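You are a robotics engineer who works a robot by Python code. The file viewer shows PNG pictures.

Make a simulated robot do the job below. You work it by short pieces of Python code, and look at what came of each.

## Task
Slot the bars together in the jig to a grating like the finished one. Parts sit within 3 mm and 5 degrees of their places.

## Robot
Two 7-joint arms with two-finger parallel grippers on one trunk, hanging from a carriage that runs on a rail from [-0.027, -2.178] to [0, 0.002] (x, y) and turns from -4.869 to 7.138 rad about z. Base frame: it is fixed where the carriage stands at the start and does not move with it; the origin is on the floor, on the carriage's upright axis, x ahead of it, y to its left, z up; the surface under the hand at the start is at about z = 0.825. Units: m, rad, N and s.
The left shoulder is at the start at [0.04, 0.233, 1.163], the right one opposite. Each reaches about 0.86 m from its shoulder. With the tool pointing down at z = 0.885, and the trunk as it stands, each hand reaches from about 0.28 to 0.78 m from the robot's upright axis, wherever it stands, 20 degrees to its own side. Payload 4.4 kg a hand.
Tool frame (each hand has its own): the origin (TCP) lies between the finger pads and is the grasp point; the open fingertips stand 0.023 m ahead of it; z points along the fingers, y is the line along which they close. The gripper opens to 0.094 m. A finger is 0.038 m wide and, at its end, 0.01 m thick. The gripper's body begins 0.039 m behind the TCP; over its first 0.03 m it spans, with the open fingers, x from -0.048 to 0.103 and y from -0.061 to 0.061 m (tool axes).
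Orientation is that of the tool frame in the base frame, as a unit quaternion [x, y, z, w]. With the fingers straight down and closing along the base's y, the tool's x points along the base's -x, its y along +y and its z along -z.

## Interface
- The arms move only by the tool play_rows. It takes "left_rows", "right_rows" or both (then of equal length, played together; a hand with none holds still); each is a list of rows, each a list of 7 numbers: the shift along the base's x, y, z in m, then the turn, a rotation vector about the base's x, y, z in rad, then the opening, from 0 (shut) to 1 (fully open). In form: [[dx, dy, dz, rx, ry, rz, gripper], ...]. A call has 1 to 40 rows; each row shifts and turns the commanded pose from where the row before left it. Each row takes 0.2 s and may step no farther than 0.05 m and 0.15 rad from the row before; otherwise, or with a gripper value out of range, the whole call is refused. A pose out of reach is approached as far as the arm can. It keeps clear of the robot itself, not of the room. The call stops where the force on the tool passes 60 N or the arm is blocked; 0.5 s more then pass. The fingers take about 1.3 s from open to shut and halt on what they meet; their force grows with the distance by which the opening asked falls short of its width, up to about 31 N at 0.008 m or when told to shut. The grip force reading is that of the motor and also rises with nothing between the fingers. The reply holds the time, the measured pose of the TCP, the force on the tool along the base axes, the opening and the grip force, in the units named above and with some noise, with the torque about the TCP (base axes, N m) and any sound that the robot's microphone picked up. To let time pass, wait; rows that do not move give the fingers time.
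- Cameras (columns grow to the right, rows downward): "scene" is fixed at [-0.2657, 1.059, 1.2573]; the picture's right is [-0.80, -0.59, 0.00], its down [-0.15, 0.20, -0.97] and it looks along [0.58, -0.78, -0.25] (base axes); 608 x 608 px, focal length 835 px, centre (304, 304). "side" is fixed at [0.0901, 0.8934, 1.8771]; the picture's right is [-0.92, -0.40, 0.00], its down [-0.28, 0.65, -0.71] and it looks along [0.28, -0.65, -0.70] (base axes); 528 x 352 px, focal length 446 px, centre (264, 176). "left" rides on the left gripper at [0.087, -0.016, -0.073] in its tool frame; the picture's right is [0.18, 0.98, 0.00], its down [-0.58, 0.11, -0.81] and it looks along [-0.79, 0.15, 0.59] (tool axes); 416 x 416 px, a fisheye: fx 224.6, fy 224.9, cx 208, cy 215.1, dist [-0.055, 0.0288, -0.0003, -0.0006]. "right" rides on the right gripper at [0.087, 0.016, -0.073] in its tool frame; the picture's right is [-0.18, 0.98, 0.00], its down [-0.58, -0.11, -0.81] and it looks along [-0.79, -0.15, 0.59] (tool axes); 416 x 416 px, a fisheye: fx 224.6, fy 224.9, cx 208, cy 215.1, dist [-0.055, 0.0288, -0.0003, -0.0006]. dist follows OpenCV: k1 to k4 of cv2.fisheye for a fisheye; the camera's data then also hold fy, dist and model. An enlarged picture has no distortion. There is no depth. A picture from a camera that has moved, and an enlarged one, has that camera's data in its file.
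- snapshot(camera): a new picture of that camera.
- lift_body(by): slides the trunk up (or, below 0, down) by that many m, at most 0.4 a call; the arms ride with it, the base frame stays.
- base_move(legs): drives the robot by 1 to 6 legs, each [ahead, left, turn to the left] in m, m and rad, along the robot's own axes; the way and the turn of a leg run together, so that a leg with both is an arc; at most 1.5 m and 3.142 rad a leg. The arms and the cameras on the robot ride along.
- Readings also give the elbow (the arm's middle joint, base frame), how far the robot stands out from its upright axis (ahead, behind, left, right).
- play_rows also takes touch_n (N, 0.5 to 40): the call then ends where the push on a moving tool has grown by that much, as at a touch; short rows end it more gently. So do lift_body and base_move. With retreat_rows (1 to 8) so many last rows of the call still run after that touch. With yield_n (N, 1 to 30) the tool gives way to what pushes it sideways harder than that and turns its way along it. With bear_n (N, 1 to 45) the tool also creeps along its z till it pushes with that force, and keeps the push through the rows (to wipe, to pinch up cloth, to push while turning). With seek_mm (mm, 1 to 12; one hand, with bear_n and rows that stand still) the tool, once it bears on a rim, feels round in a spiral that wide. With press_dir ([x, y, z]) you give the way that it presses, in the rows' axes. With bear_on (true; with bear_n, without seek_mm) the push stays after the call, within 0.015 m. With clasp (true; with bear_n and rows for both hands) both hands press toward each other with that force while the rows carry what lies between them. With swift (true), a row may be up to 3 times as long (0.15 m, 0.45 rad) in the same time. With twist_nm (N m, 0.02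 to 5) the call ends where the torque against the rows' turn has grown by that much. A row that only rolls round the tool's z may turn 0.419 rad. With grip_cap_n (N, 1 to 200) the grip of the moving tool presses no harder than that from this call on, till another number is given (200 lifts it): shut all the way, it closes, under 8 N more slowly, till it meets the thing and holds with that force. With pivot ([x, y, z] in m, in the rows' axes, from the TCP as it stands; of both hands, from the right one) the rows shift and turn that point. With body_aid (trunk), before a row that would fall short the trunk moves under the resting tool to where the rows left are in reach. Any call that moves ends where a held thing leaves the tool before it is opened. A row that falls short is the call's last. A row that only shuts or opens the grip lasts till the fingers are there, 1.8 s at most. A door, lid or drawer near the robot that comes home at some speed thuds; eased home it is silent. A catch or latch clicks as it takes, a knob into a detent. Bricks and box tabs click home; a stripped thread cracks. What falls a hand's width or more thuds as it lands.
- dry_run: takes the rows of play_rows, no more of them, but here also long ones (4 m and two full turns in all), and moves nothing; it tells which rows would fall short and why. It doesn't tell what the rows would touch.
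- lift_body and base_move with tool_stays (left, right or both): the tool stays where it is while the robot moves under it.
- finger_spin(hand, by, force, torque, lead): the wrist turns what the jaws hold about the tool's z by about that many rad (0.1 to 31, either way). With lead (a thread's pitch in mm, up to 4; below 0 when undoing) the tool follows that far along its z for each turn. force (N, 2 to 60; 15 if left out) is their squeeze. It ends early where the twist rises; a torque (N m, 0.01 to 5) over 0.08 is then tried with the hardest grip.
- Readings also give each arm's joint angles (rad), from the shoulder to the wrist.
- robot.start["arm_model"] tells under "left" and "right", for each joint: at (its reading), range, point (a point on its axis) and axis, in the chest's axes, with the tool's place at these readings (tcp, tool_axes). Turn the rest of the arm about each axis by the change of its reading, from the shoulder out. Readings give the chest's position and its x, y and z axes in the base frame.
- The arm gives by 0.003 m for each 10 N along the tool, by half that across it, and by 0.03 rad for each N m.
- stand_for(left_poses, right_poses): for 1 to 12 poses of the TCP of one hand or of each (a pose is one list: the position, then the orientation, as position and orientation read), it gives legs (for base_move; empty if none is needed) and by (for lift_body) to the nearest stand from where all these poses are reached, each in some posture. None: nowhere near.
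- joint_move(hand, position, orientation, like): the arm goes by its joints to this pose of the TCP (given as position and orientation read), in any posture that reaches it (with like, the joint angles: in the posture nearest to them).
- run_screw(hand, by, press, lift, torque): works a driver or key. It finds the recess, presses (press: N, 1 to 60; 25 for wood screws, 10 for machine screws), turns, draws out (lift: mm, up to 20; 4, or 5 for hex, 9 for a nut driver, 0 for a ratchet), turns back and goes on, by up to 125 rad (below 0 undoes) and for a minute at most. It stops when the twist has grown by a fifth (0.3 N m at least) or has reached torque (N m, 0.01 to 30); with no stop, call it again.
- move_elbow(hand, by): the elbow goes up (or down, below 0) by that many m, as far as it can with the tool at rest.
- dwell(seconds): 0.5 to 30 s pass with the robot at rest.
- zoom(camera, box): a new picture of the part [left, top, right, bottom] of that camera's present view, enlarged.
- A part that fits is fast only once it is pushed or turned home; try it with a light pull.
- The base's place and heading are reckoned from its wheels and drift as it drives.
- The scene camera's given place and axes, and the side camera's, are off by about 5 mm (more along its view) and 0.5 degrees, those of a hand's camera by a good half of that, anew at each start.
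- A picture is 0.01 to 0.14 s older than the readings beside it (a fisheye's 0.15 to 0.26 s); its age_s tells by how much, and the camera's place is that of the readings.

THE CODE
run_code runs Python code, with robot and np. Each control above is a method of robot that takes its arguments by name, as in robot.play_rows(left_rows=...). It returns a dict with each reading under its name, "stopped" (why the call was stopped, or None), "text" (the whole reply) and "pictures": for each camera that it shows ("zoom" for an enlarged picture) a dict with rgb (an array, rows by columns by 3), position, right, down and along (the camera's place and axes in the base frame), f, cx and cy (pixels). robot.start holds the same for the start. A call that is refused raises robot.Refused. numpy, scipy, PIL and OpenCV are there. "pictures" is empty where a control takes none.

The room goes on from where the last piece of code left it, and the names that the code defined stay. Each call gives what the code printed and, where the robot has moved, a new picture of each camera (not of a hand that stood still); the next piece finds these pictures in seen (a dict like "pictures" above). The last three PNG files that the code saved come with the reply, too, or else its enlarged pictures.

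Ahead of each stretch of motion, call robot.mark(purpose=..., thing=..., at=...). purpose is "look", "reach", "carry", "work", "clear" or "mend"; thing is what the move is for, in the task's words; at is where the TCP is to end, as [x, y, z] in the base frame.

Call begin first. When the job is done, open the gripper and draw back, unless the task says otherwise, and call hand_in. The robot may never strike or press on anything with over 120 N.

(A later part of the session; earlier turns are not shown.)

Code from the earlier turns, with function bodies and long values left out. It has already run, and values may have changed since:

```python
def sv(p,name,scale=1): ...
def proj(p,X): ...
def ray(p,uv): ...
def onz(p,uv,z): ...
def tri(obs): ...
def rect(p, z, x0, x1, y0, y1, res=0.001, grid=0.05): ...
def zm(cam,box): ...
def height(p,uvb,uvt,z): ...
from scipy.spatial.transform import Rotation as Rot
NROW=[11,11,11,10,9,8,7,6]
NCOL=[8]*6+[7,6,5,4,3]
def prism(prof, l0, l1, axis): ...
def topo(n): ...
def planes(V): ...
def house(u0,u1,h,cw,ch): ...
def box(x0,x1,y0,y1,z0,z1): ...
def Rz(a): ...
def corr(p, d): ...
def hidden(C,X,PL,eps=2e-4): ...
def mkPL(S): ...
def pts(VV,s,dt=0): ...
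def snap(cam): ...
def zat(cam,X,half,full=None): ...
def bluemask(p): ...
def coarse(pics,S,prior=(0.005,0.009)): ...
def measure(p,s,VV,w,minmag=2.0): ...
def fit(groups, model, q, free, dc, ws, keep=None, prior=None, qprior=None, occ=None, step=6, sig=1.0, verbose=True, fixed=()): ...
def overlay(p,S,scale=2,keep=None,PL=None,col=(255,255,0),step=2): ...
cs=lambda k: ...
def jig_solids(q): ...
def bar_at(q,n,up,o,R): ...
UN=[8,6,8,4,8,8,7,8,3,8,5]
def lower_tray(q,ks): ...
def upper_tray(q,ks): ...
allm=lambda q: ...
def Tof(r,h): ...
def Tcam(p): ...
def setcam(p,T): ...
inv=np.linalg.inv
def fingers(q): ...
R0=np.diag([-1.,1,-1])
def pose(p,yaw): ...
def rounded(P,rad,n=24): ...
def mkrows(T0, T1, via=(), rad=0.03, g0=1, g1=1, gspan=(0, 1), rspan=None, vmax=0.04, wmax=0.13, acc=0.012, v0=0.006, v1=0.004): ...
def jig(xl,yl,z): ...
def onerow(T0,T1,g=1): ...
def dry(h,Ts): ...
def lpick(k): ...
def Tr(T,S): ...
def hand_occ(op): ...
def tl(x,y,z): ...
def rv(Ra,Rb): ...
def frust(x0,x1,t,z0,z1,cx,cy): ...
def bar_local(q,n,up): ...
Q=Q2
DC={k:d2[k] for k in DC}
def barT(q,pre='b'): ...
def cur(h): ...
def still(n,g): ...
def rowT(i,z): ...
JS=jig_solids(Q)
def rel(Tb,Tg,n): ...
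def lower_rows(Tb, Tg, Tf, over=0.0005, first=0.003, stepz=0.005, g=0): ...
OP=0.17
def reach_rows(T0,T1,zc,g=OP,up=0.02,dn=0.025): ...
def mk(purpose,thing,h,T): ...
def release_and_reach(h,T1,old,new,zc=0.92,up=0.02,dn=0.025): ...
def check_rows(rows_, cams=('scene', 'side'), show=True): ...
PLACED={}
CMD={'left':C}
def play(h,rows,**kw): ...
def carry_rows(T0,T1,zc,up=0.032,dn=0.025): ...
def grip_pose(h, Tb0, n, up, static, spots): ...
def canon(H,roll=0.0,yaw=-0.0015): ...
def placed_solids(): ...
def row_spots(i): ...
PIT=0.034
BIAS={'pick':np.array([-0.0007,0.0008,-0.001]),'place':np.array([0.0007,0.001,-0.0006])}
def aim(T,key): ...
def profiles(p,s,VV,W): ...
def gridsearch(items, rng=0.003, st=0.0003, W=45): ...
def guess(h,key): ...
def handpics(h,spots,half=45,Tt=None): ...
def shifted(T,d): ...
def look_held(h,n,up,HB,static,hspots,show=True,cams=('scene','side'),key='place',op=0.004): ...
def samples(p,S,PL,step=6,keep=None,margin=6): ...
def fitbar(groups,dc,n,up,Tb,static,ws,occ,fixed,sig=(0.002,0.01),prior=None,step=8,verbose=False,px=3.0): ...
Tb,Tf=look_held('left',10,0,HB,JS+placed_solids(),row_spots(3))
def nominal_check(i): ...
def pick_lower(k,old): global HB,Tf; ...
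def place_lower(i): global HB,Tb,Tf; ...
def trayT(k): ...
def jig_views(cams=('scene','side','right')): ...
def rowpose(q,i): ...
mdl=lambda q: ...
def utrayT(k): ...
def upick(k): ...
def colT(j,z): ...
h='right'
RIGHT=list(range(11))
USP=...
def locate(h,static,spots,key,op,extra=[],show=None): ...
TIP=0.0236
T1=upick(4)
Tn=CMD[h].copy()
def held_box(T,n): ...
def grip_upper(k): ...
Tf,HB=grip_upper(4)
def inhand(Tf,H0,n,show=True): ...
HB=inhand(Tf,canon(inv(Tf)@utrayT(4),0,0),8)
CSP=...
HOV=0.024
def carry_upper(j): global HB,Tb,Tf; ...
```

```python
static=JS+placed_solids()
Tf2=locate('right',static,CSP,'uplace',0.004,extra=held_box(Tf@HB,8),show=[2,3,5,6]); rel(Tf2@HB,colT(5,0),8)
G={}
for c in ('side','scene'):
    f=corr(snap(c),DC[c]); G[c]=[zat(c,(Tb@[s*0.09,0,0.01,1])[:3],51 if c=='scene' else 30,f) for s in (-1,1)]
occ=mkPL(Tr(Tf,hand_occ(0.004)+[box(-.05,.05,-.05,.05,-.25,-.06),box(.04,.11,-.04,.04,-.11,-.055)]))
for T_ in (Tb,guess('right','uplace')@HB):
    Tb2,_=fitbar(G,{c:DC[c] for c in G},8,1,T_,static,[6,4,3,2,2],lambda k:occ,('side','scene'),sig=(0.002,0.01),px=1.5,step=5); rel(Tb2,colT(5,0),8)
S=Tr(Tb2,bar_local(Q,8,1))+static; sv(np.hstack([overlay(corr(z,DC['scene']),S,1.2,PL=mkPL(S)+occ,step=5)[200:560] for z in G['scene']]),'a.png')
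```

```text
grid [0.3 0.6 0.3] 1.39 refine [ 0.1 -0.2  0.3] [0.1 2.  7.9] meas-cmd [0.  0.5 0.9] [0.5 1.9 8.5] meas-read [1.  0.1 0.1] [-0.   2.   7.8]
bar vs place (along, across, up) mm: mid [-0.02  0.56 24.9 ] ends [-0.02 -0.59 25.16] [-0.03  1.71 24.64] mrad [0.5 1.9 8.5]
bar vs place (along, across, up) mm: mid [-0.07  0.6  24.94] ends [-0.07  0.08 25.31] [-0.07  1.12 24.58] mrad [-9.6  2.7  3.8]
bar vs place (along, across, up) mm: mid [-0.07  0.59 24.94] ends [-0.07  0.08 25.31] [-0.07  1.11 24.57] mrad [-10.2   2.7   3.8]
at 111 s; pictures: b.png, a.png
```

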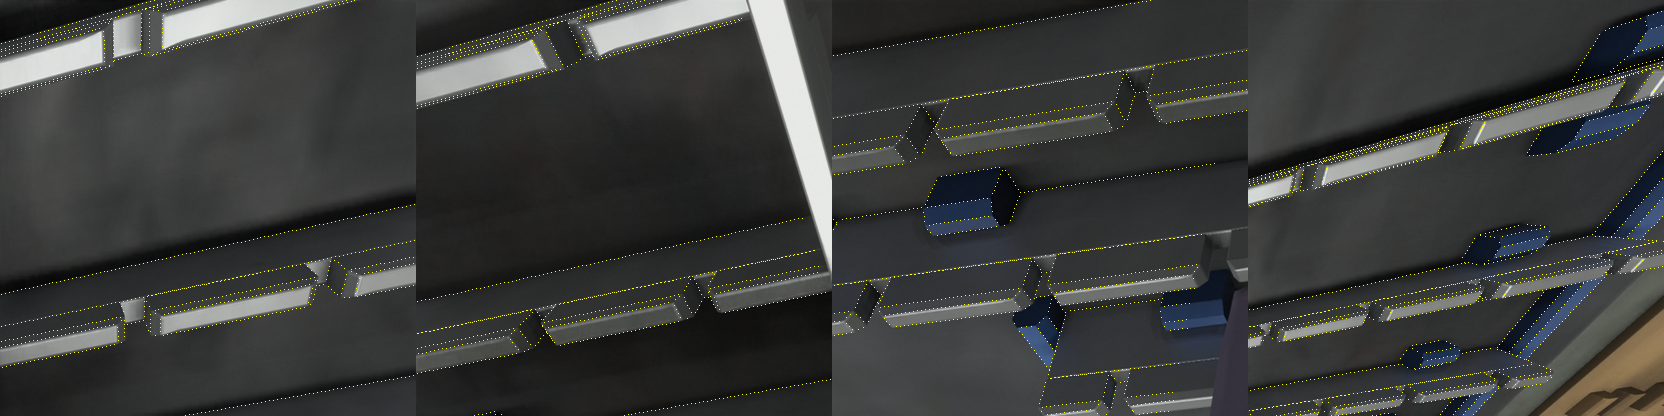

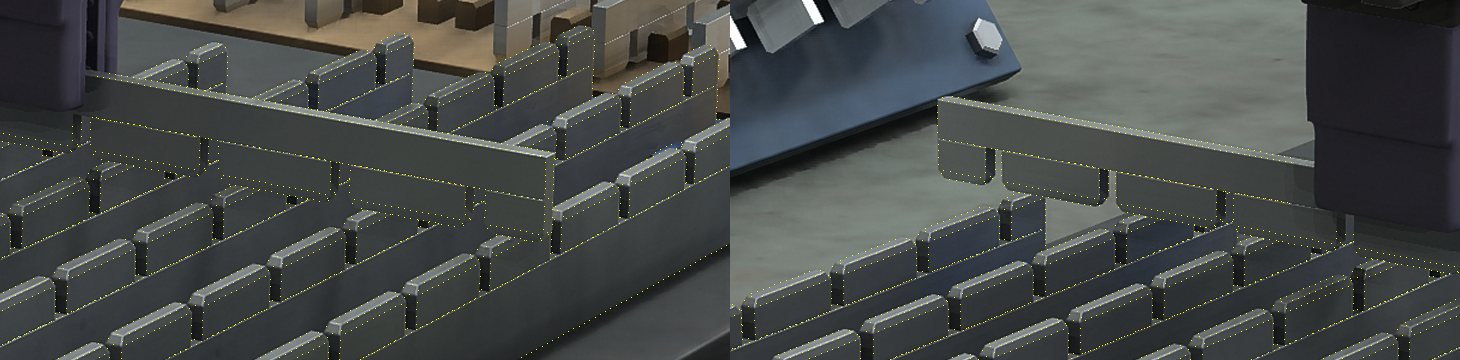

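```python
def insert_rows(Tb,j,Tf,depth,gain=1.0):
    Tg=colT(j,depth+0.0003); E=Tg@inv(Tb); w=Rot.from_matrix(E[:3,:3]).as_rotvec(); w[0]=0
    d=Tg[:3,3]-Tb[:3,3]; d[:2]*=gain; d[0]+=w[1]*0.036; dz=-d[2]
    zs_=np.array([0.2,0.27,0.23,0.15,0.1,0.05])*dz
    return np.array([[d[0],d[1],-zs_[0],*(w*gain),0]]+[[0,0,-z,0,0,0,0] for z in zs_[1:]])
depth=0.020-(HB[2,3]-TIP); print(depth)
rows=insert_rows(Tb2,5,Tf,depth); print(rows*1e3)
r=play('right',np.vstack([rows,still(2,0)]),touch_n=12)
def fixed_bar(j,T0,Tf=None,ws=(8,6,4,3,2,2),show=True,search=True,op=0.004):
    n=NCOL[j]; static=JS+placed_solids(); G={}; loc=bar_local(Q,n,1)
    for c in ('side','scene'):
        f=corr(snap(c),DC[c]); G[c]=[zat(c,(T0@[s*max(n*0.017-0.045,0.02),0,0.01,1])[:3],51 if c=='scene' else 30,f) for s in (-1,1)]
    occ=mkPL(Tr(Tf,hand_occ(op)+[box(-.05,.05,-.05,.05,-.25,-.06),box(.04,.11,-.04,.04,-.11,-.055)])) if Tf is not None else []
    if search:
        PS=mkPL(static); d0,sc=gridsearch([(corr(z,DC[c]),Tr(T0,loc),occ+PS,1) for c in G for z in G[c]],rng=0.0024); T0=shifted(T0,d0)
    Tb,_=fitbar(G,{c:DC[c] for c in G},n,1,T0,static,list(ws),lambda k:occ,('side','scene'),sig=(0.001,0.001,0.001,0.004,0.01,0.01),px=1.5,step=5); rel(Tb,colT(j,0),n)
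    if show: S=Tr(Tb,loc)+static; PL=mkPL(S)+occ; sv(np.hstack([overlay(corr(z,DC['scene']),S,1.1,PL=PL,step=6)[190:500] for z in G['scene']]),'a.png')
    return Tb
Tb=fixed_bar(5,colT(5,depth+0.0003),CMD['right'],ws=(4,3,2,2))
```

```text
0.007550162732559845
[[-0.0388 -0.5951 -3.4188  0.     -2.8126 -3.8129  0.    ]
 [ 0.      0.     -4.6154  0.      0.      0.      0.    ]
 [ 0.      0.     -3.9317  0.      0.      0.      0.    ]
 [ 0.      0.     -2.5641  0.      0.      0.      0.    ]
 [ 0.      0.     -1.7094  0.      0.      0.      0.    ]
 [ 0.      0.     -0.8547  0.      0.      0.      0.    ]]
t 112.9 n8 stop: None pos [ 0.4366 -0.0966  0.8831] err cam [-0.1  0.   1.9] tcp [ 0.5  0.5 -0.3] mrad [1.  4.4 5.4] F [-0.01, 1.47, 0.55] M [0.01, 0.06, -0.01] op 0.0032 gf 30.8 []
bar vs place (along, across, up) mm: mid [-0.35  0.32  8.13] ends [-0.34  0.01  8.88] [-0.35  0.63  7.38] mrad [-2.4  5.5  2.3]
at 113 s; pictures: scene, right, side, a.png
```

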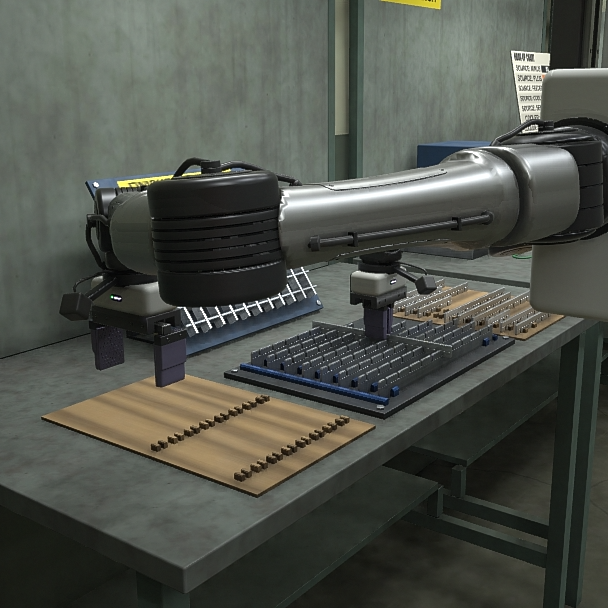

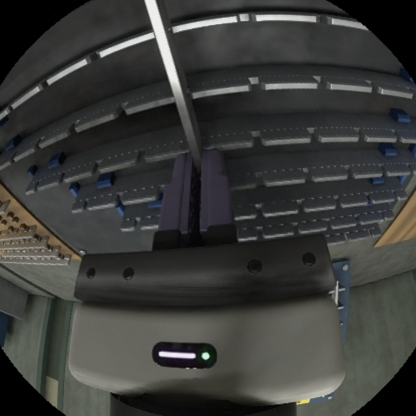

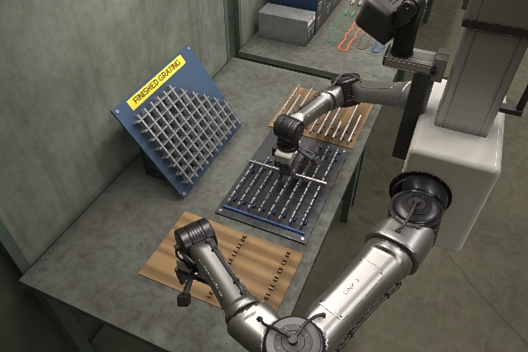

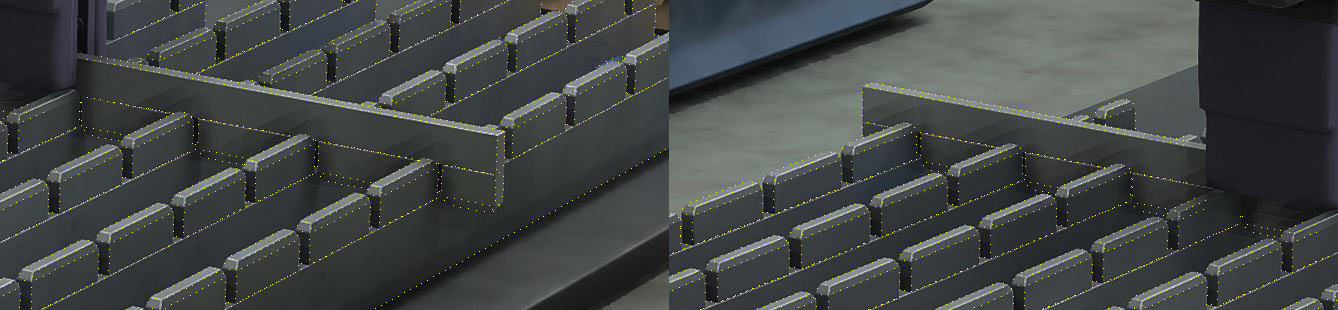

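```python
mk('clear','cross bar with 8 slots','right',CMD['right'])
r=play('right',still(1,OP)); print(r['text'][-300:])
def seat(j,Tf,op=0.016):
    # how far the cross bar stands above its seat: a search over the height, then the fit
    n=NCOL[j]; static=JS+placed_solids(); loc=bar_local(Q,n,1); PS=mkPL(static); G={}
    occ=mkPL(Tr(Tf,hand_occ(op)+[box(-.05,.05,-.05,.05,-.25,-.06),box(.04,.11,-.04,.04,-.11,-.055)]))
    for c in ('side','scene'):
        f=corr(snap(c),DC[c]); G[c]=[corr(zat(c,(colT(j,0)@[s*max(n*0.017-0.045,0.02),0,0.012,1])[:3],51 if c=='scene' else 30,f),DC[c]) for s in (-1,1)]
    sc=[]; hs=np.arange(0,0.0101,0.001)
    for z_ in hs:
        S=Tr(colT(j,z_),loc); PL=mkPL(S)+occ+PS; v=[]
        for c in G:
            for p in G[c]:
                s=samples(p,S,PL,step=6)
                if len(s): v.append(profiles(p,s,np.concatenate(S),2)[0].max(1))
        sc.append(np.concatenate(v).mean())
    print('height scores',np.round(sc,2))
    return fixed_bar(j,colT(j,hs[int(np.argmax(sc))]),Tf,ws=(4,3,2,2),search=False,op=op)
Tb=seat(5,CMD['right'])
```

```text
t 114.1 n1 stop: None pos [ 0.4365 -0.0994  0.8816] err cam [-0.2 -2.8  0.3] tcp [ 1.7 -0.9 -0.4] mrad [-5.8  0.2  5. ] F [-0.63, 0.31, 1.94] M [0.03, 0.03, 0.03] op 0.0161 gf 0.1 []
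 about the tool's z of: [1.745, -4.538]
trunk travel left (down, up): [-0.302, 0.468]
robot x, y, heading: [-0.0004, -0.0041, 0.001]
stands out: [0.511, 0.094, 0.657, 0.475]
chest position: [0.0002, -0.0024, 1.1647]
chest axes: [[1.0, -0.0001, 0.0001], [0.0001, 1.0, -0.0003], [-0.0001, 0.0003, 1.0]]
height scores [5.26 4.66 4.04 3.35 3.09 3.08 3.21 3.67 3.46 4.11 3.94]
bar vs place (along, across, up) mm: mid [ 0.13  0.12 -0.02] ends [ 0.13 -0.51 -0.04] [0.13 0.74 0.  ] mrad [-4.5 -0.2  4.6]
at 114 s; pictures: scene, right, side, a.png
```

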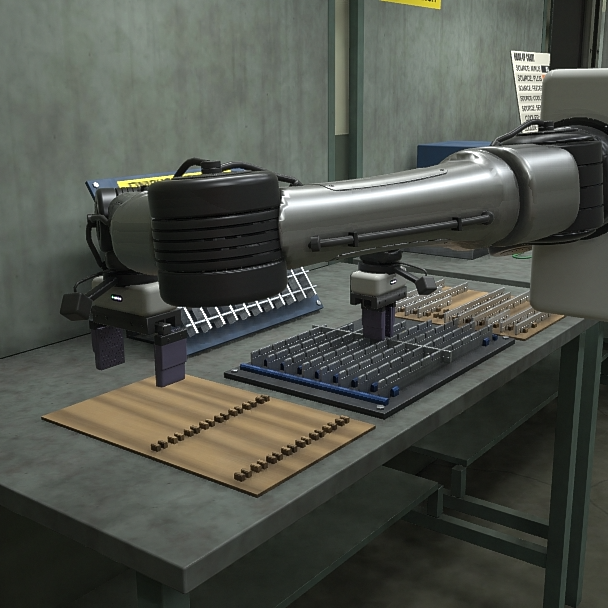

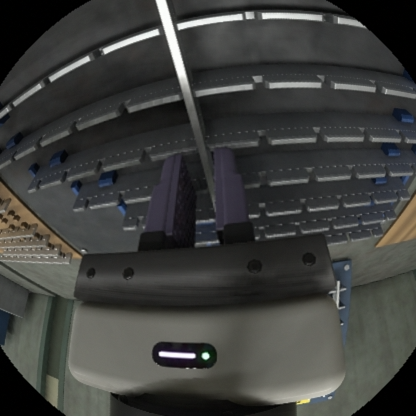

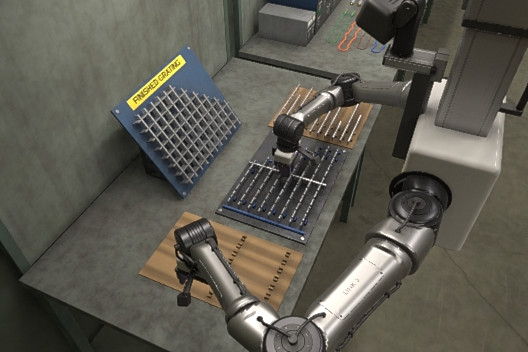

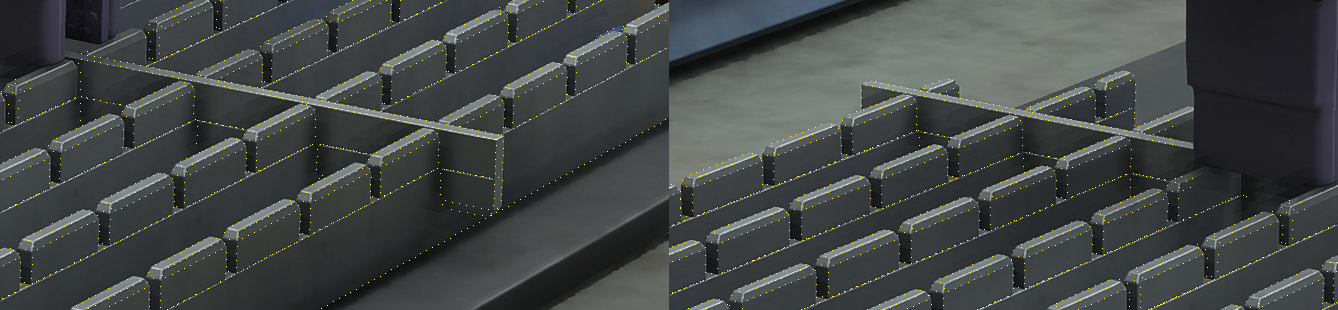

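```python
PLACED[('c',5)]=Tb
HBn=np.eye(4); HBn[:3,:3]=Rot.from_rotvec([0,0,0.004]).as_matrix()@R0; HBn[:3,3]=[0,-0.00065,0.037]
BIAS['upick']=np.array([0.001,-0.0006,0.0006]); BIAS['uplace']=np.array([0.0,0.0005,0.0007])
def pick_upper(k):
    global HB,Tf
    h='right'; n=UN[k]; T1=utrayT(k)@inv(HBn); mk('reach','cross bar with %d slots'%n,h,T1)
    r=play(h,reach_rows(CMD[h],aim(T1,'upick'),0.92,up=0.008,dn=0.02)); assert not r['stopped'] and np.linalg.norm(r['right_force'])<4
    r=play(h,still(1,0)); assert 0.002<r['right_opening']<0.006
    RIGHT.remove(k)
    Tf=locate(h,upper_tray(Q,RIGHT)+JS+placed_solids() if len(RIGHT)<5 else upper_tray(Q,RIGHT),USP,'upick',0.004,extra=held_box(utrayT(k),n))
    H=inv(Tf)@utrayT(k); print('bar in tool if unmoved',np.round(H[:3,3]*1e3,2),np.round(rv(H,R0)*1e3,1))
    H0=canon(H,0,0.004); H0[1,3]=-0.00065; HB=inhand(Tf,H0,n,show=False)
    w=rv(HB,R0); HB[:3,:3]=Rot.from_rotvec([0,w[1],0.004]).as_matrix()@R0
    assert abs(HB[0,3])<0.003 and 0.0345<HB[2,3]<0.0392
def carry_upper(j):
    global Tb,Tf,HB
    h='right'; n=NCOL[j]; mk('carry','cross bar with %d slots'%n,h,colT(j,0.008)@inv(HB))
    r=play(h,np.vstack([carry_rows(CMD[h],aim(colT(j,HOV)@inv(HB),'uplace'),0.935,up=0.03,dn=0.018),still(2,0)])); assert not r['stopped']
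    Tb1,Tf=look_held(h,n,1,HB,JS+placed_solids(),CSP,key='uplace',cams=('side','scene'),show=False); rel(Tb1,colT(j,0),n)
    Tb=fixed_bar(j,Tb1,Tf,ws=(4,3,2,2),search=False)
    print('two fits differ by',np.round((Tb-Tb1)[:3,3]*1e3,2))
    HB=inv(Tf)@Tb
pick_upper(5); carry_upper(4)
```

```text
t 118.2 n18 stop: None pos [ 0.4407 -0.4891  0.859 ] err cam [ 0.8 -2.3 -0.7] tcp [ 1.1  0.6 -0.9] mrad [ 1.9 -6.9 -4.3] F [0.7, -0.2, 0.7] M [-0.02, 0.0, 0.01] op 0.0163 gf 0.0 []
t 118.9 n1 stop: None pos [ 0.4405 -0.4893  0.8593] err cam [ 0.6 -2.5 -0.4] tcp [ 1.3  0.7 -0.9] mrad [-2.4  1.1 -4.3] F [0.0, -0.16, -0.08] M [-0.02, 0.01, 0.0] op 0.0036 gf 31.0 []
grid [-0.  -0.3 -0.3] 1.96 refine [-0.1  0.1 -0.3] [-4.9 -0.5 -0.8] meas-cmd [ 0.8 -1.5 -0.4] [-6.7  0.3 -4. ] meas-read [0.1 0.9 0. ] [-4.3 -0.8  0.3]
bar in tool if unmoved [-1.19 -0.89 36.  ] [ 0.3 -6.7 -0. ]
bar in tool [-1.15 -0.58 36.01] [ 3.2 -6.7 -0.6]
t 123.6 n22 stop: None pos [ 0.4337 -0.0624  0.897 ] err cam [-2.7  0.1 -0.7] tcp [-0.6 -1.  -0.9] mrad [-0.1  0.   0.4] F [0.28, 0.1, -2.09] M [0.01, 0.0, 0.02] op 0.0033 gf 31.2 []
grid [-0.  -1.2 -0.9] 1.53 refine [-0.   0.4 -0.1] [0.2 1.9 6. ] meas-cmd [-1.1 -0.5 -0.8] [0.2 2.  6.3] bar in tool [-1.31 -0.74 35.87] [ 1.9 -5.9  4.1]
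bar vs place (along, across, up) mm: mid [-0.99 -1.13 22.63] ends [-0.98 -1.97 23.01] [-0.99 -0.3  22.24] mrad [-1.8  2.8  6.1]
bar vs place (along, across, up) mm: mid [-1.31 -0.56 22.86] ends [-1.31 -1.17 23.32] [-1.31  0.05 22.39] mrad [-5.   3.4  4.5]
two fits differ by [-0.32  0.58  0.23]
at 124 s; pictures: scene, right, side, a.png
```

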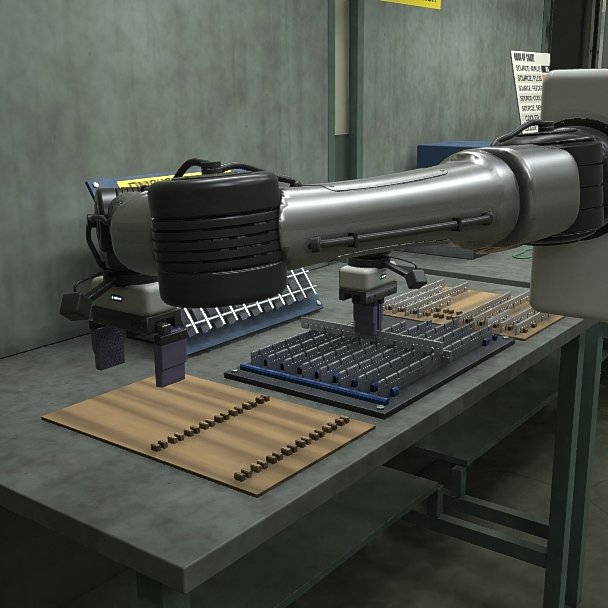

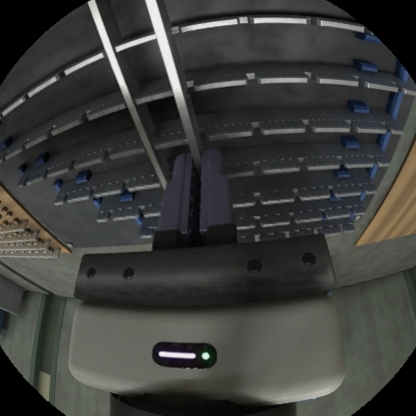

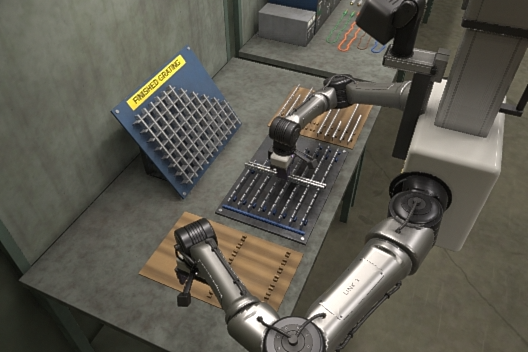

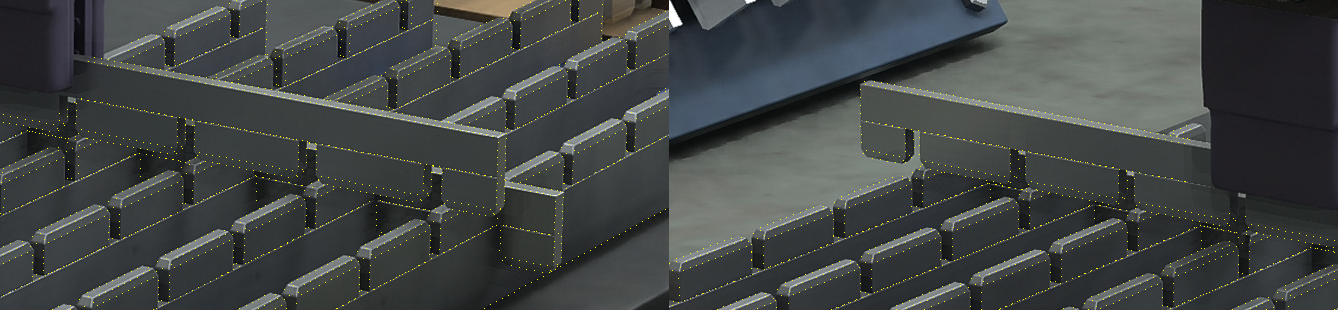

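```python
def blend(Ta,Tb_,w=0.5):
    T=Ta.copy(); T[:3,3]+=w*(Tb_-Ta)[:3,3]; T[:3,:3]=Rot.from_rotvec(w*rv(Tb_,Ta)).as_matrix()@Ta[:3,:3]; return T
def slot_line(j):
    # the line of column j as the lower bars lie
    n=NCOL[j]; P_=np.array([(inv(colT(j,0))@PLACED[('r',i)]@[(j-(NROW[i]-1)/2)*PIT,0,0.025,1])[:3] for i in range(n)]); xs=(np.arange(n)-(n-1)/2)*PIT
    sl=0.6*np.polyfit(xs,P_[:,1],1)[0] if n>5 else 0; e=P_[:,1]-sl*xs; ex=P_[:,0]-xs
    T=np.eye(4); T[:3,:3]=Rz(sl); T[:2,3]=[(ex.max()+ex.min())/2,(e.max()+e.min())/2]; return T
def insert_upper(j,Tb,gap=0.0006):
    h='right'; depth=0.020-(HB[2,3]-TIP); Tg=colT(j,depth+gap)@slot_line(j)
    w=rv(Tg,Tb); w[0]=0; d=(Tg-Tb)[:3,3]; d[0]+=w[1]*0.036; dz=-d[2]
    assert np.abs(d[:2]).max()<0.003 and np.abs(w).max()<0.015 and 0.011<dz<0.022,(d,w)
    zs_=np.array([0.18,0.28,0.24,0.17,0.13])*dz
    rows=np.array([[d[0],d[1],-zs_[0],*w,0]]+[[0,0,-z,0,0,0,0] for z in zs_[1:]])
    r=play(h,np.vstack([rows,still(1,0)]),touch_n=12)
    assert not r['stopped'] and np.linalg.norm(r['right_force'])<9
    mk('clear','cross bar with %d slots'%NCOL[j],h,CMD[h]); play(h,still(1,OP))
    T=seat(j,CMD[h]); E=inv(colT(j,0))@T
    if abs(E[2,3])<0.0007 and abs(E[2,0])<0.004: PLACED[('c',j)]=T; print('column',j,'home')
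    else: print('column',j,'NOT home'); 
    return T
Tb1=Tb.copy(); Tb1[:3,3]-=np.array([-0.32,0.58,0.23])*1e-3*0.5
print(slot_line(4)[:2]); T=insert_upper(4,Tb1)
```

```text
[[ 1.     -0.0023  0.     -0.0002]
 [ 0.0023  1.      0.      0.0001]]
t 124.9 n6 stop: None pos [ 0.436  -0.0615  0.8838] err cam [-1.3  0.1  0.3] tcp [1.  0.8 0.1] mrad [-0.9  5.   1.3] F [0.2, -0.4, -0.8] M [-0.06, 0.0, -0.13] op 0.0033 gf 31.0 []
t 125.7 n1 stop: None pos [ 0.436  -0.0615  0.8838] err cam [-1.3  0.1  0.3] tcp [0.9 0.7 0.2] mrad [-0.7  4.7  1.2] F [-0.14, -0.16, -0.69] M [0.0, 0.02, 0.01] op 0.016 gf 0.0 []
height scores [5.18 4.67 4.01 3.4  2.99 3.11 3.15 3.74 3.47 4.15 4.27]
bar vs place (along, across, up) mm: mid [-0.05  0.26  0.05] ends [-0.05 -0.09  0.09] [-0.05  0.61  0.01] mrad [-4.4  0.3  2.6]
column 4 home
at 126 s; pictures: scene, right, side, a.png
```

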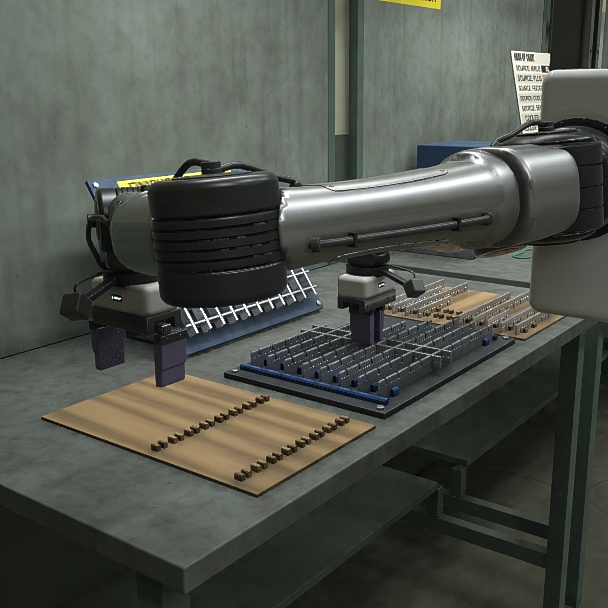

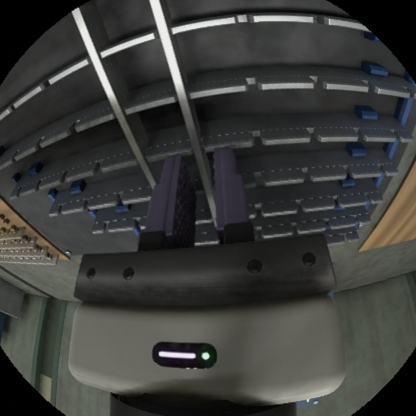

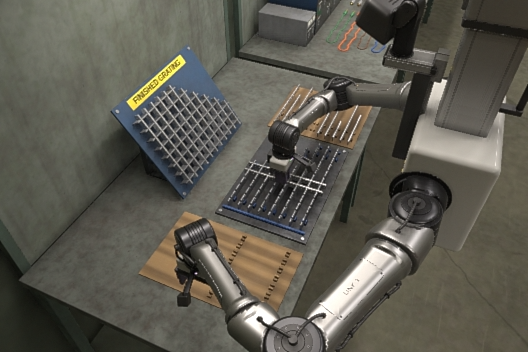

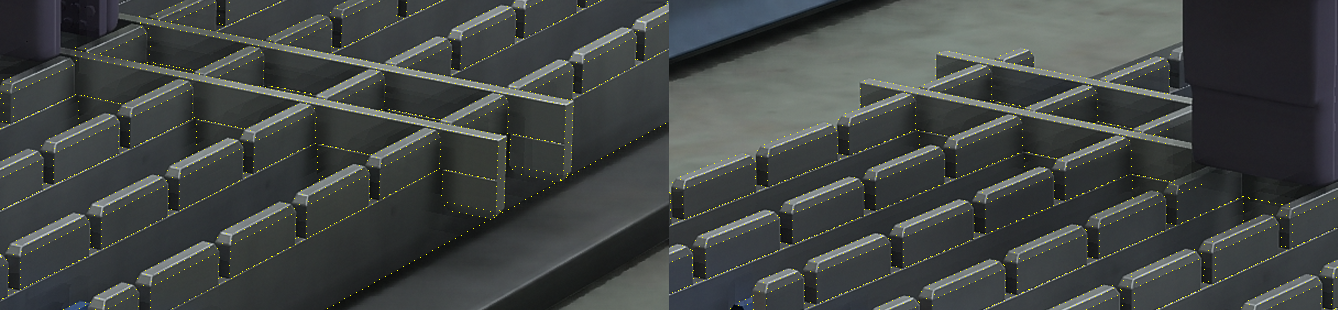

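```python
BIAS['upick']=np.array([0.0009,-0.0012,-0.0003]); BIAS['uplace']=np.array([-0.0006,0.0001,-0.0002])
def carry_upper(j):
    global Tb,Tf,HB
    h='right'; n=NCOL[j]; mk('carry','cross bar with %d slots'%n,h,colT(j,0.008)@inv(HB))
    T1=aim(colT(j,HOV)@inv(HB),'uplace'); T1[:3,:3]=Rz(-0.002)@T1[:3,:3]
    r=play(h,np.vstack([carry_rows(CMD[h],T1,0.935,up=0.03,dn=0.018),still(2,0)])); assert not r['stopped']
    Tb1,Tf=look_held(h,n,1,HB,JS+placed_solids(),CSP,key='uplace',cams=('side','scene'),show=False); rel(Tb1,colT(j,0),n)
    Tb2=fixed_bar(j,Tb1,Tf,ws=(4,3,2,2),search=False)
    assert np.linalg.norm((Tb2-Tb1)[:3,3])<0.0012
    Tb=blend(Tb1,Tb2); HB=inv(Tf)@Tb
def cycle(k,j):
    pick_upper(k); carry_upper(j); insert_upper(j,Tb); assert ('c',j) in PLACED
cycle(2,3)
```

```text
t 129.9 n19 stop: None pos [ 0.5269 -0.4889  0.8605] err cam [-0.1 -1.8 -0.2] tcp [-0.6  0.5 -1. ] mrad [-0.4 -2.6  0.4] F [-0.2, -0.8, 0.4] M [-0.03, 0.01, 0.0] op 0.016 gf 0.0 []
t 130.9 n1 stop: None pos [ 0.5277 -0.4883  0.8595] err cam [ 0.8 -1.2 -1.2] tcp [-0.3  0.3 -1.1] mrad [ 0.9 -2.  -0.6] F [0.07, -0.25, -0.02] M [0.02, 0.0, -0.08] op 0.0034 gf 31.0 []
grid [-0.3 -0.  -0. ] 2.13 refine [-0.1  0.2 -0.2] [-3.9 -2.3 -1.5] meas-cmd [ 0.5 -1.  -0.8] [-3.2 -3.8 -2. ] meas-read [-0.3  0.2  0.4] [-4.1 -1.8 -1.4]
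bar in tool if unmoved [ 0.11 -0.95 36.5 ] [-3.9 -3.2  2. ]
bar in tool [ 0.17 -0.55 36.56] [-1.6 -3.2  0.2]
t 135.7 n22 stop: None pos [ 0.4365 -0.0294  0.8987] err cam [-2.1 -1.2 -0.4] tcp [ 0.6 -1.3 -1. ] mrad [-4.1  2.6  2.9] F [0.01, 0.15, -1.56] M [0.0, 0.02, -0.02] op 0.0034 gf 31.0 []
grid [ 0.9 -0.3  0.6] 1.69 refine [-0.1  0.1  0.3] [ 0.5  2.5 -1. ] meas-cmd [-0.4 -0.6  0.7] [-2.6  4.4  1.2] bar in tool [ 0.06 -0.58 37.21] [-1.6 -1.4 -1.6]
bar vs place (along, across, up) mm: mid [ 0.2  -0.85 24.23] ends [ 0.2  -1.5  25.08] [ 0.19 -0.2  23.38] mrad [-1.1  6.3  4.8]
bar vs place (along, across, up) mm: mid [-0.18 -0.26 24.44] ends [-0.18 -0.95 25.29] [-0.19  0.43 23.59] mrad [-5.   6.2  5.1]
t 137.2 n6 stop: None pos [ 0.4373 -0.0274  0.8811] err cam [-0.9  0.2 -0.7] tcp [ 0.7  0.  -0.8] mrad [0.1 3.  4.5] F [0.2, -0.6, 0.2] M [-0.03, 0.01, -0.1] op 0.0034 gf 30.8 []
t 137.9 n1 stop: None pos [ 0.4374 -0.0272  0.8812] err cam [-0.9  0.4 -0.6] tcp [ 0.8  0.1 -0.7] mrad [-0.3  3.5  4.5] F [-0.09, 0.02, 0.15] M [0.0, 0.01, -0.04] op 0.0164 gf 0.0 []
height scores [5.33 4.97 4.14 3.52 3.04 3.06 3.09 3.68 3.63 4.23 4.28]
bar vs place (along, across, up) mm: mid [-0.14  0.3   0.15] ends [-0.14 -0.24  0.17] [-0.15  0.85  0.13] mrad [-2.8  0.2  4. ]
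column 3 home
at 138 s; pictures: scene, right, side, a.png
```

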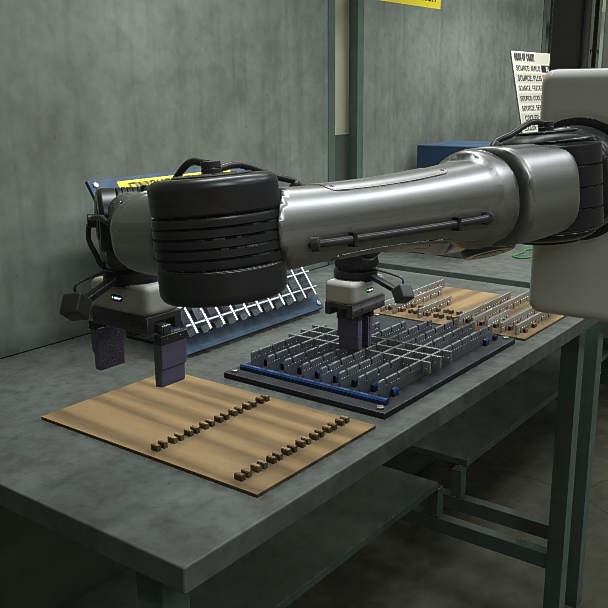

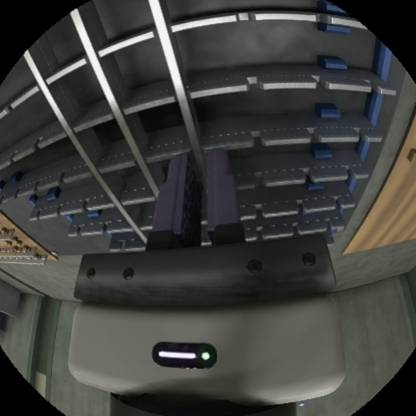

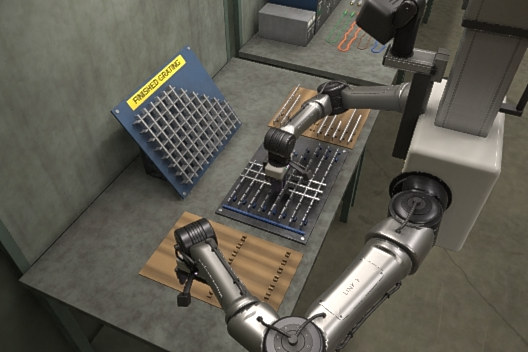

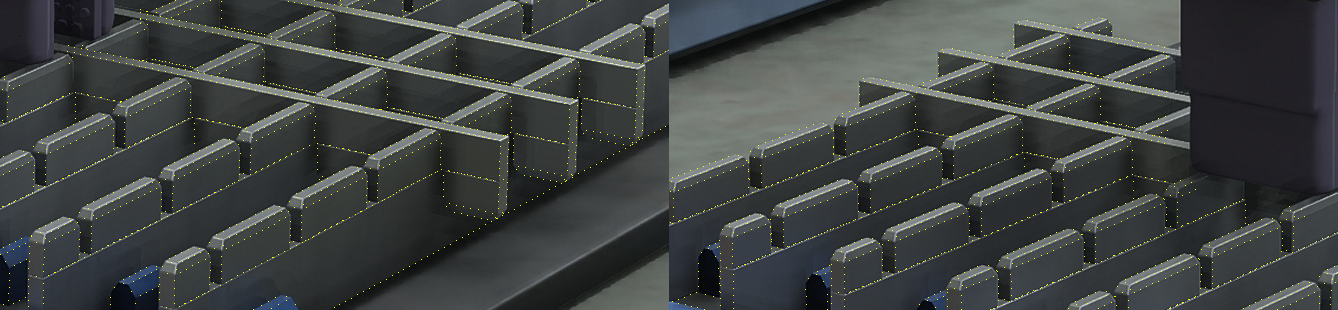

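```python
BIAS['upick'][2]=-0.0006
cycle(7,2)
```

```text
t 142.1 n19 stop: None pos [ 0.3843 -0.4884  0.8599] err cam [ 2.2 -2.6 -1. ] tcp [ 1.8  0.1 -0.8] mrad [ 0.5 -2.   3.3] F [-0.3, -0.2, -0.1] M [0.0, 0.01, 0.01] op 0.0164 gf 0.1 []
t 142.9 n1 stop: None pos [ 0.384  -0.4883  0.86  ] err cam [ 1.9 -2.5 -1. ] tcp [ 1.5  0.2 -0.7] mrad [ 0.1 -1.4  4. ] F [-0.21, 0.01, 0.1] M [0.01, 0.01, 0.0] op 0.0036 gf 31.0 []
grid [1.5 0.9 1.2] 2.07 refine [ 0.1  0.  -0.2] [-3.1  0.1 -0.4] meas-cmd [ 2.9 -0.8  0.2] [-3.1 -0.9  2.5] meas-read [1.  1.7 1.2] [-3.2  0.5 -1.4]
bar in tool if unmoved [ 0.29  1.37 37.83] [-1.  -3.1  6.5]
bar in tool [ 0.03 -0.95 37.83] [ 8.8 -3.1  3.6]
t 147.4 n22 stop: None pos [0.4386 0.0055 0.8983] err cam [-0.3 -0.7 -2.1] tcp [ 1.4  0.5 -1.5] mrad [-1.5  0.2  3.1] F [0.17, -0.15, -1.56] M [-0.04, -0.04, 0.01] op 0.0033 gf 31.7 []
grid [0.3 0.3 0.6] 1.71 refine [-0.1 -0.   0.3] [ 0.9  1.4 -1.5] meas-cmd [-0.2  0.1 -0.1] [-0.2  1.6  0.9] bar in tool [-0.22 -0.59 38.57] [-0.5 -0.6 -0.9]
bar vs place (along, across, up) mm: mid [ 0.57  0.31 23.41] ends [ 0.57 -0.21 23.96] [ 0.56  0.83 22.86] mrad [0.4 4.  3.8]
bar vs place (along, across, up) mm: mid [ 0.45  0.5  23.49] ends [ 0.45 -0.13 24.02] [ 0.45  1.13 22.95] mrad [-3.   3.9  4.6]
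t 148.9 n6 stop: None pos [0.4368 0.0066 0.8831] err cam [-1.3  0.7  0.6] tcp [ 1.5 -0.2 -1.4] mrad [-1.  -0.   3.1] F [1.0, -0.4, -0.6] M [-0.01, -0.02, -0.04] op 0.0033 gf 31.0 []
t 149.7 n1 stop: None pos [0.4366 0.007  0.8817] err cam [-1.4  1.1 -0.9] tcp [ 1.   1.9 -0.9] mrad [-1.1 -0.7  3.1] F [0.62, -0.68, -0.58] M [0.0, -0.04, 0.0] op 0.0162 gf 0.0 []
height scores [5.31 4.89 4.14 3.47 3.11 2.96 3.14 3.69 3.63 4.22 4.11]
bar vs place (along, across, up) mm: mid [-0.02  0.24  0.09] ends [-0.02 -0.36  0.11] [-0.02  0.85  0.07] mrad [-4.4  0.1  4.5]
column 2 home
at 150 s; pictures: scene, right, side, a.png
```

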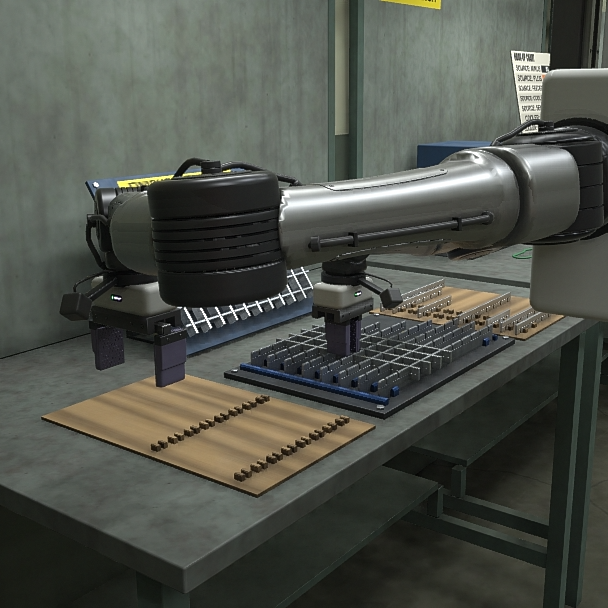

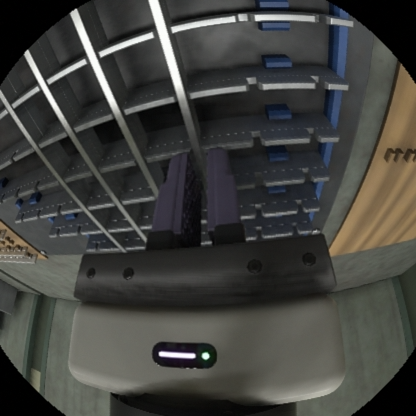

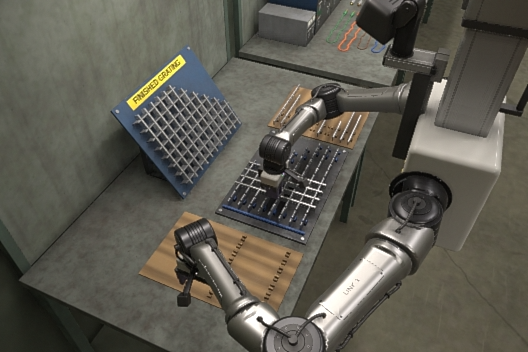

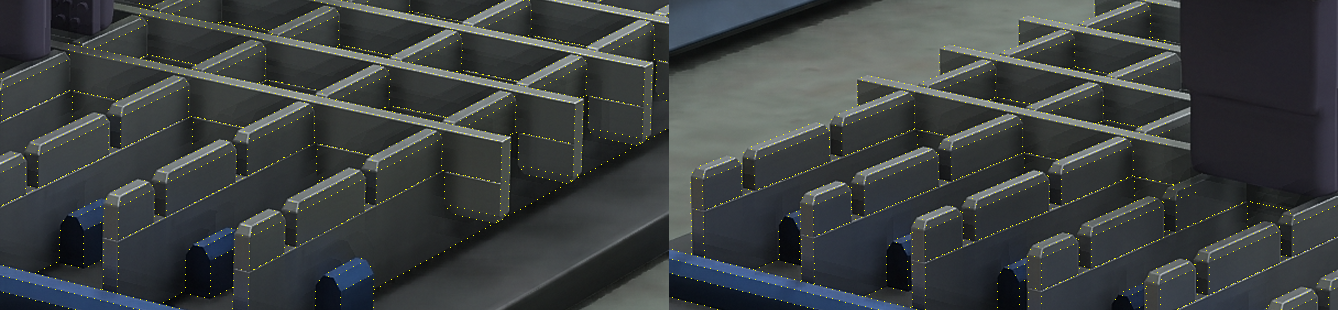

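```python
def setbias(k): BIAS['upick']=np.array([0.0012-0.008*(Q[f'ux{k}']-0.46),-0.001,-0.0001])
setbias(0); cycle(0,1)
```

```text
t 154.2 n20 stop: None pos [ 0.588  -0.4906  0.8609] err cam [ 2.4 -2.7  0.4] tcp [ 1.1  0.4 -0.1] mrad [ 1.4 -0.8  2.6] F [-1.2, 0.6, 0.2] M [-0.02, 0.0, -0.01] op 0.0162 gf 0.1 []
t 154.9 n1 stop: None pos [ 0.588  -0.4905  0.8608] err cam [ 2.4 -2.6  0.3] tcp [ 1.   0.4 -0.3] mrad [ 1.4 -1.   2.4] F [0.19, 0.29, -0.01] M [-0.01, 0.01, -0.02] op 0.0036 gf 30.6 []
grid [-0.3  0.6  0.3] 2.04 refine [-0.  -0.  -0.2] [-0.9  0.3 -1.5] meas-cmd [ 0.7 -1.1  0.1] [ 0.1 -0.4  0.3] meas-read [-1.6  1.5 -0.2] [-1.3  0.6 -2.1]
bar in tool if unmoved [-0.05 -0.08 37.25] [-0.4  0.1  4.3]
bar in tool [-0.01 -0.46 37.31] [-5.1  0.1 -1. ]
t 159.9 n23 stop: None pos [0.4368 0.0381 0.898 ] err cam [-2.2 -1.6 -1.8] tcp [-0.1 -0.9 -2.3] mrad [-5.  -0.6  5.9] F [-0.14, -0.48, -1.68] M [0.0, 0.01, -0.02] op 0.0032 gf 30.9 []
grid [-0.3 -0.9 -0.6] 1.64 refine [-0.1 -0.1  0.5] [4.4 4.9 0.1] meas-cmd [-1.7 -1.5 -1. ] [0.6 4.4 4.5] bar in tool [ 0.01 -0.55 37.93] [ 3.6 -2.8 -1.4]
bar vs place (along, across, up) mm: mid [-1.23 -1.73 22.62] ends [-1.23 -2.8  22.83] [-1.24 -0.65 22.41] mrad [-3.   1.5  7.9]
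bar vs place (along, across, up) mm: mid [-1.59 -1.32 22.79] ends [-1.58 -2.51 22.97] [-1.59 -0.12 22.61] mrad [-6.2  1.3  8.8]
t 161.3 n6 stop: None pos [0.4384 0.0411 0.884 ] err cam [-2.  -0.2  0.5] tcp [ 0.2 -0.  -0.2] mrad [-7.9  4.1  3.7] F [-1.6, -1.6, 0.3] M [0.0, 0.14, 0.03] op 0.0032 gf 30.8 []
t 162.3 n1 stop: None pos [0.4397 0.0422 0.8849] err cam [-0.6  0.9  1.4] tcp [ 1.  -0.2 -1.6] mrad [-3.5 -2.9  4.7] F [-1.01, -0.79, 0.76] M [0.03, 0.01, 0.0] op 0.0164 gf 0.1 []
height scores [5.4  4.98 4.19 3.55 3.2  2.99 3.19 3.73 3.7  4.28 4.  ]
bar vs place (along, across, up) mm: mid [-0.25  0.46  0.18] ends [-0.25 -0.04  0.24] [-0.25  0.95  0.11] mrad [-2.   0.5  3.6]
column 1 home
at 162 s; pictures: scene, right, side, a.png
```

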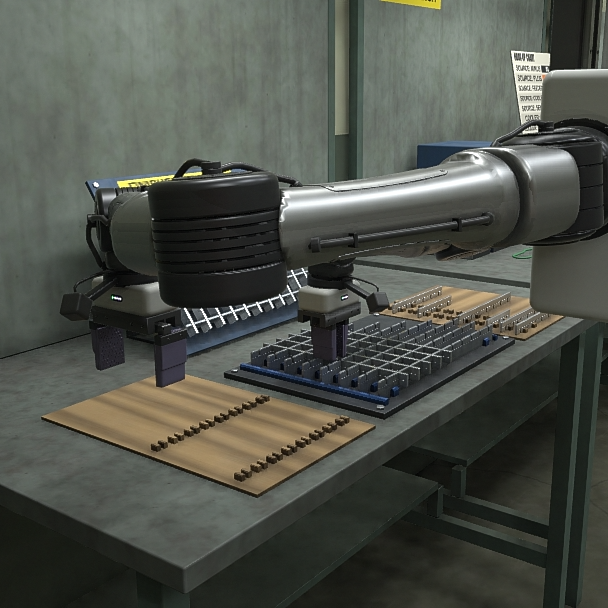

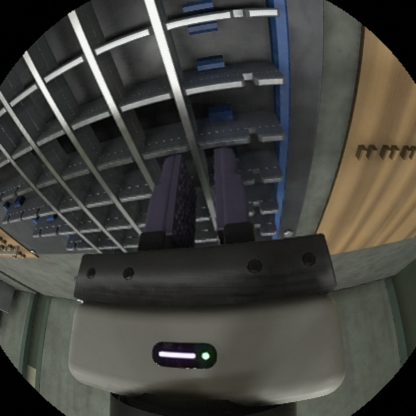

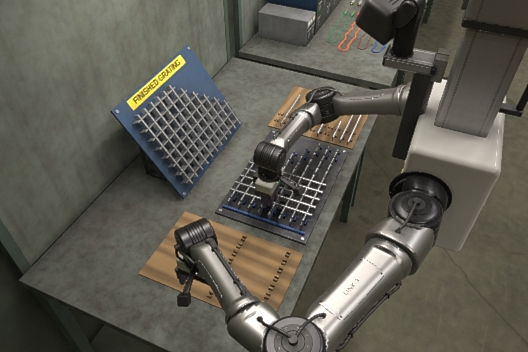

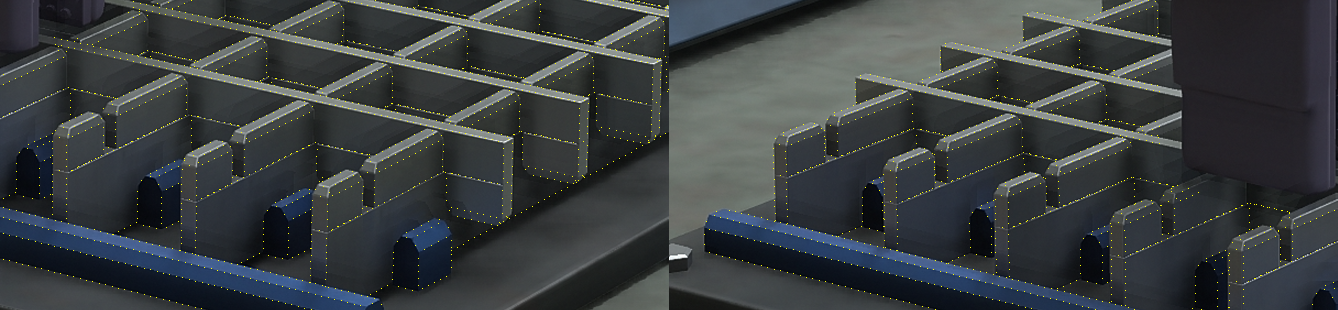

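```python
BIAS['uplace']=np.array([-0.0008,-0.0005,-0.0004])
setbias(9); cycle(9,0)
```

```text
t 166.6 n20 stop: None pos [ 0.3228 -0.4865  0.8597] err cam [ 0.  -1.  -0.7] tcp [ 0.3  0.  -1. ] mrad [-0.2  0.5  1.1] F [0.9, 0.4, 0.5] M [0.02, 0.0, -0.01] op 0.0164 gf 0.0 []
t 167.6 n1 stop: None pos [ 0.3243 -0.4876  0.8601] err cam [ 1.5 -2.1 -0.4] tcp [ 0.4 -0.4 -0.8] mrad [ 0.2 -1.1 -4.1] F [0.99, -0.07, 0.36] M [0.03, -0.06, -0.11] op 0.0037 gf 31.3 []
grid [-0.  -0.3 -0.3] 1.74 refine [-0.2 -0.3  0.3] [-1.9  1.3  0.9] meas-cmd [ 1.7 -2.  -0.2] [-1.8  0.5 -2.1] meas-read [0.3 0.1 0.1] [-1.9  1.6  2. ]
bar in tool if unmoved [-1.07 -1.23 36.85] [ 0.5 -1.8  1.9]
bar in tool [-1.24 -0.73 36.87] [ 9.9 -1.8  3.7]
t 172.5 n23 stop: None pos [0.4366 0.0735 0.8988] err cam [-1.9 -1.1 -0.8] tcp [-0.8 -0.5 -2.2] mrad [-2.1 -4.1  3.4] F [-0.18, 0.32, -1.8] M [-0.03, -0.03, -0.02] op 0.0037 gf 31.5 []
grid [-0.3 -0.  -0. ] 1.74 refine [-0.2  0.1  0.1] [1.1 0.6 0.3] meas-cmd [-1.7 -0.7 -0.5] [-0.5 -2.5  2.9] bar in tool [-1.23 -0.54 36.83] [-0.8 -1.5 -1.2]
bar vs place (along, across, up) mm: mid [-0.85  0.   23.98] ends [-0.85 -0.83 23.69] [-0.86  0.83 24.27] mrad [ 0.4 -2.1  6.1]
bar vs place (along, across, up) mm: mid [-1.3   0.58 24.22] ends [-1.3  -0.25 23.92] [-1.31  1.42 24.51] mrad [-2.1 -2.2  6.1]
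t 173.9 n6 stop: None pos [0.4378 0.0727 0.8825] err cam [-1.7 -1.7 -0.5] tcp [-1.2 -1.5  0.2] mrad [-6.8  1.5 -1.6] F [-0.4, -0.2, -1.4] M [0.01, 0.02, 0.06] op 0.0037 gf 30.5 []
t 174.8 n1 stop: None pos [0.4378 0.0753 0.8826] err cam [-1.7  0.9 -0.3] tcp [ 0.5  0.9 -1.2] mrad [-7.3  1.   0.9] F [-0.4, -0.34, -0.58] M [-0.01, 0.01, 0.01] op 0.0165 gf 0.0 []
height scores [4.77 4.12 3.49 3.03 2.65 2.62 2.77 3.48 3.51 3.99 3.81]
bar vs place (along, across, up) mm: mid [-0.12  0.33  0.1 ] ends [-0.12 -0.27  0.08] [-0.13  0.92  0.12] mrad [-3.5 -0.1  4.4]
column 0 home
at 175 s; pictures: scene, right, side, a.png
```

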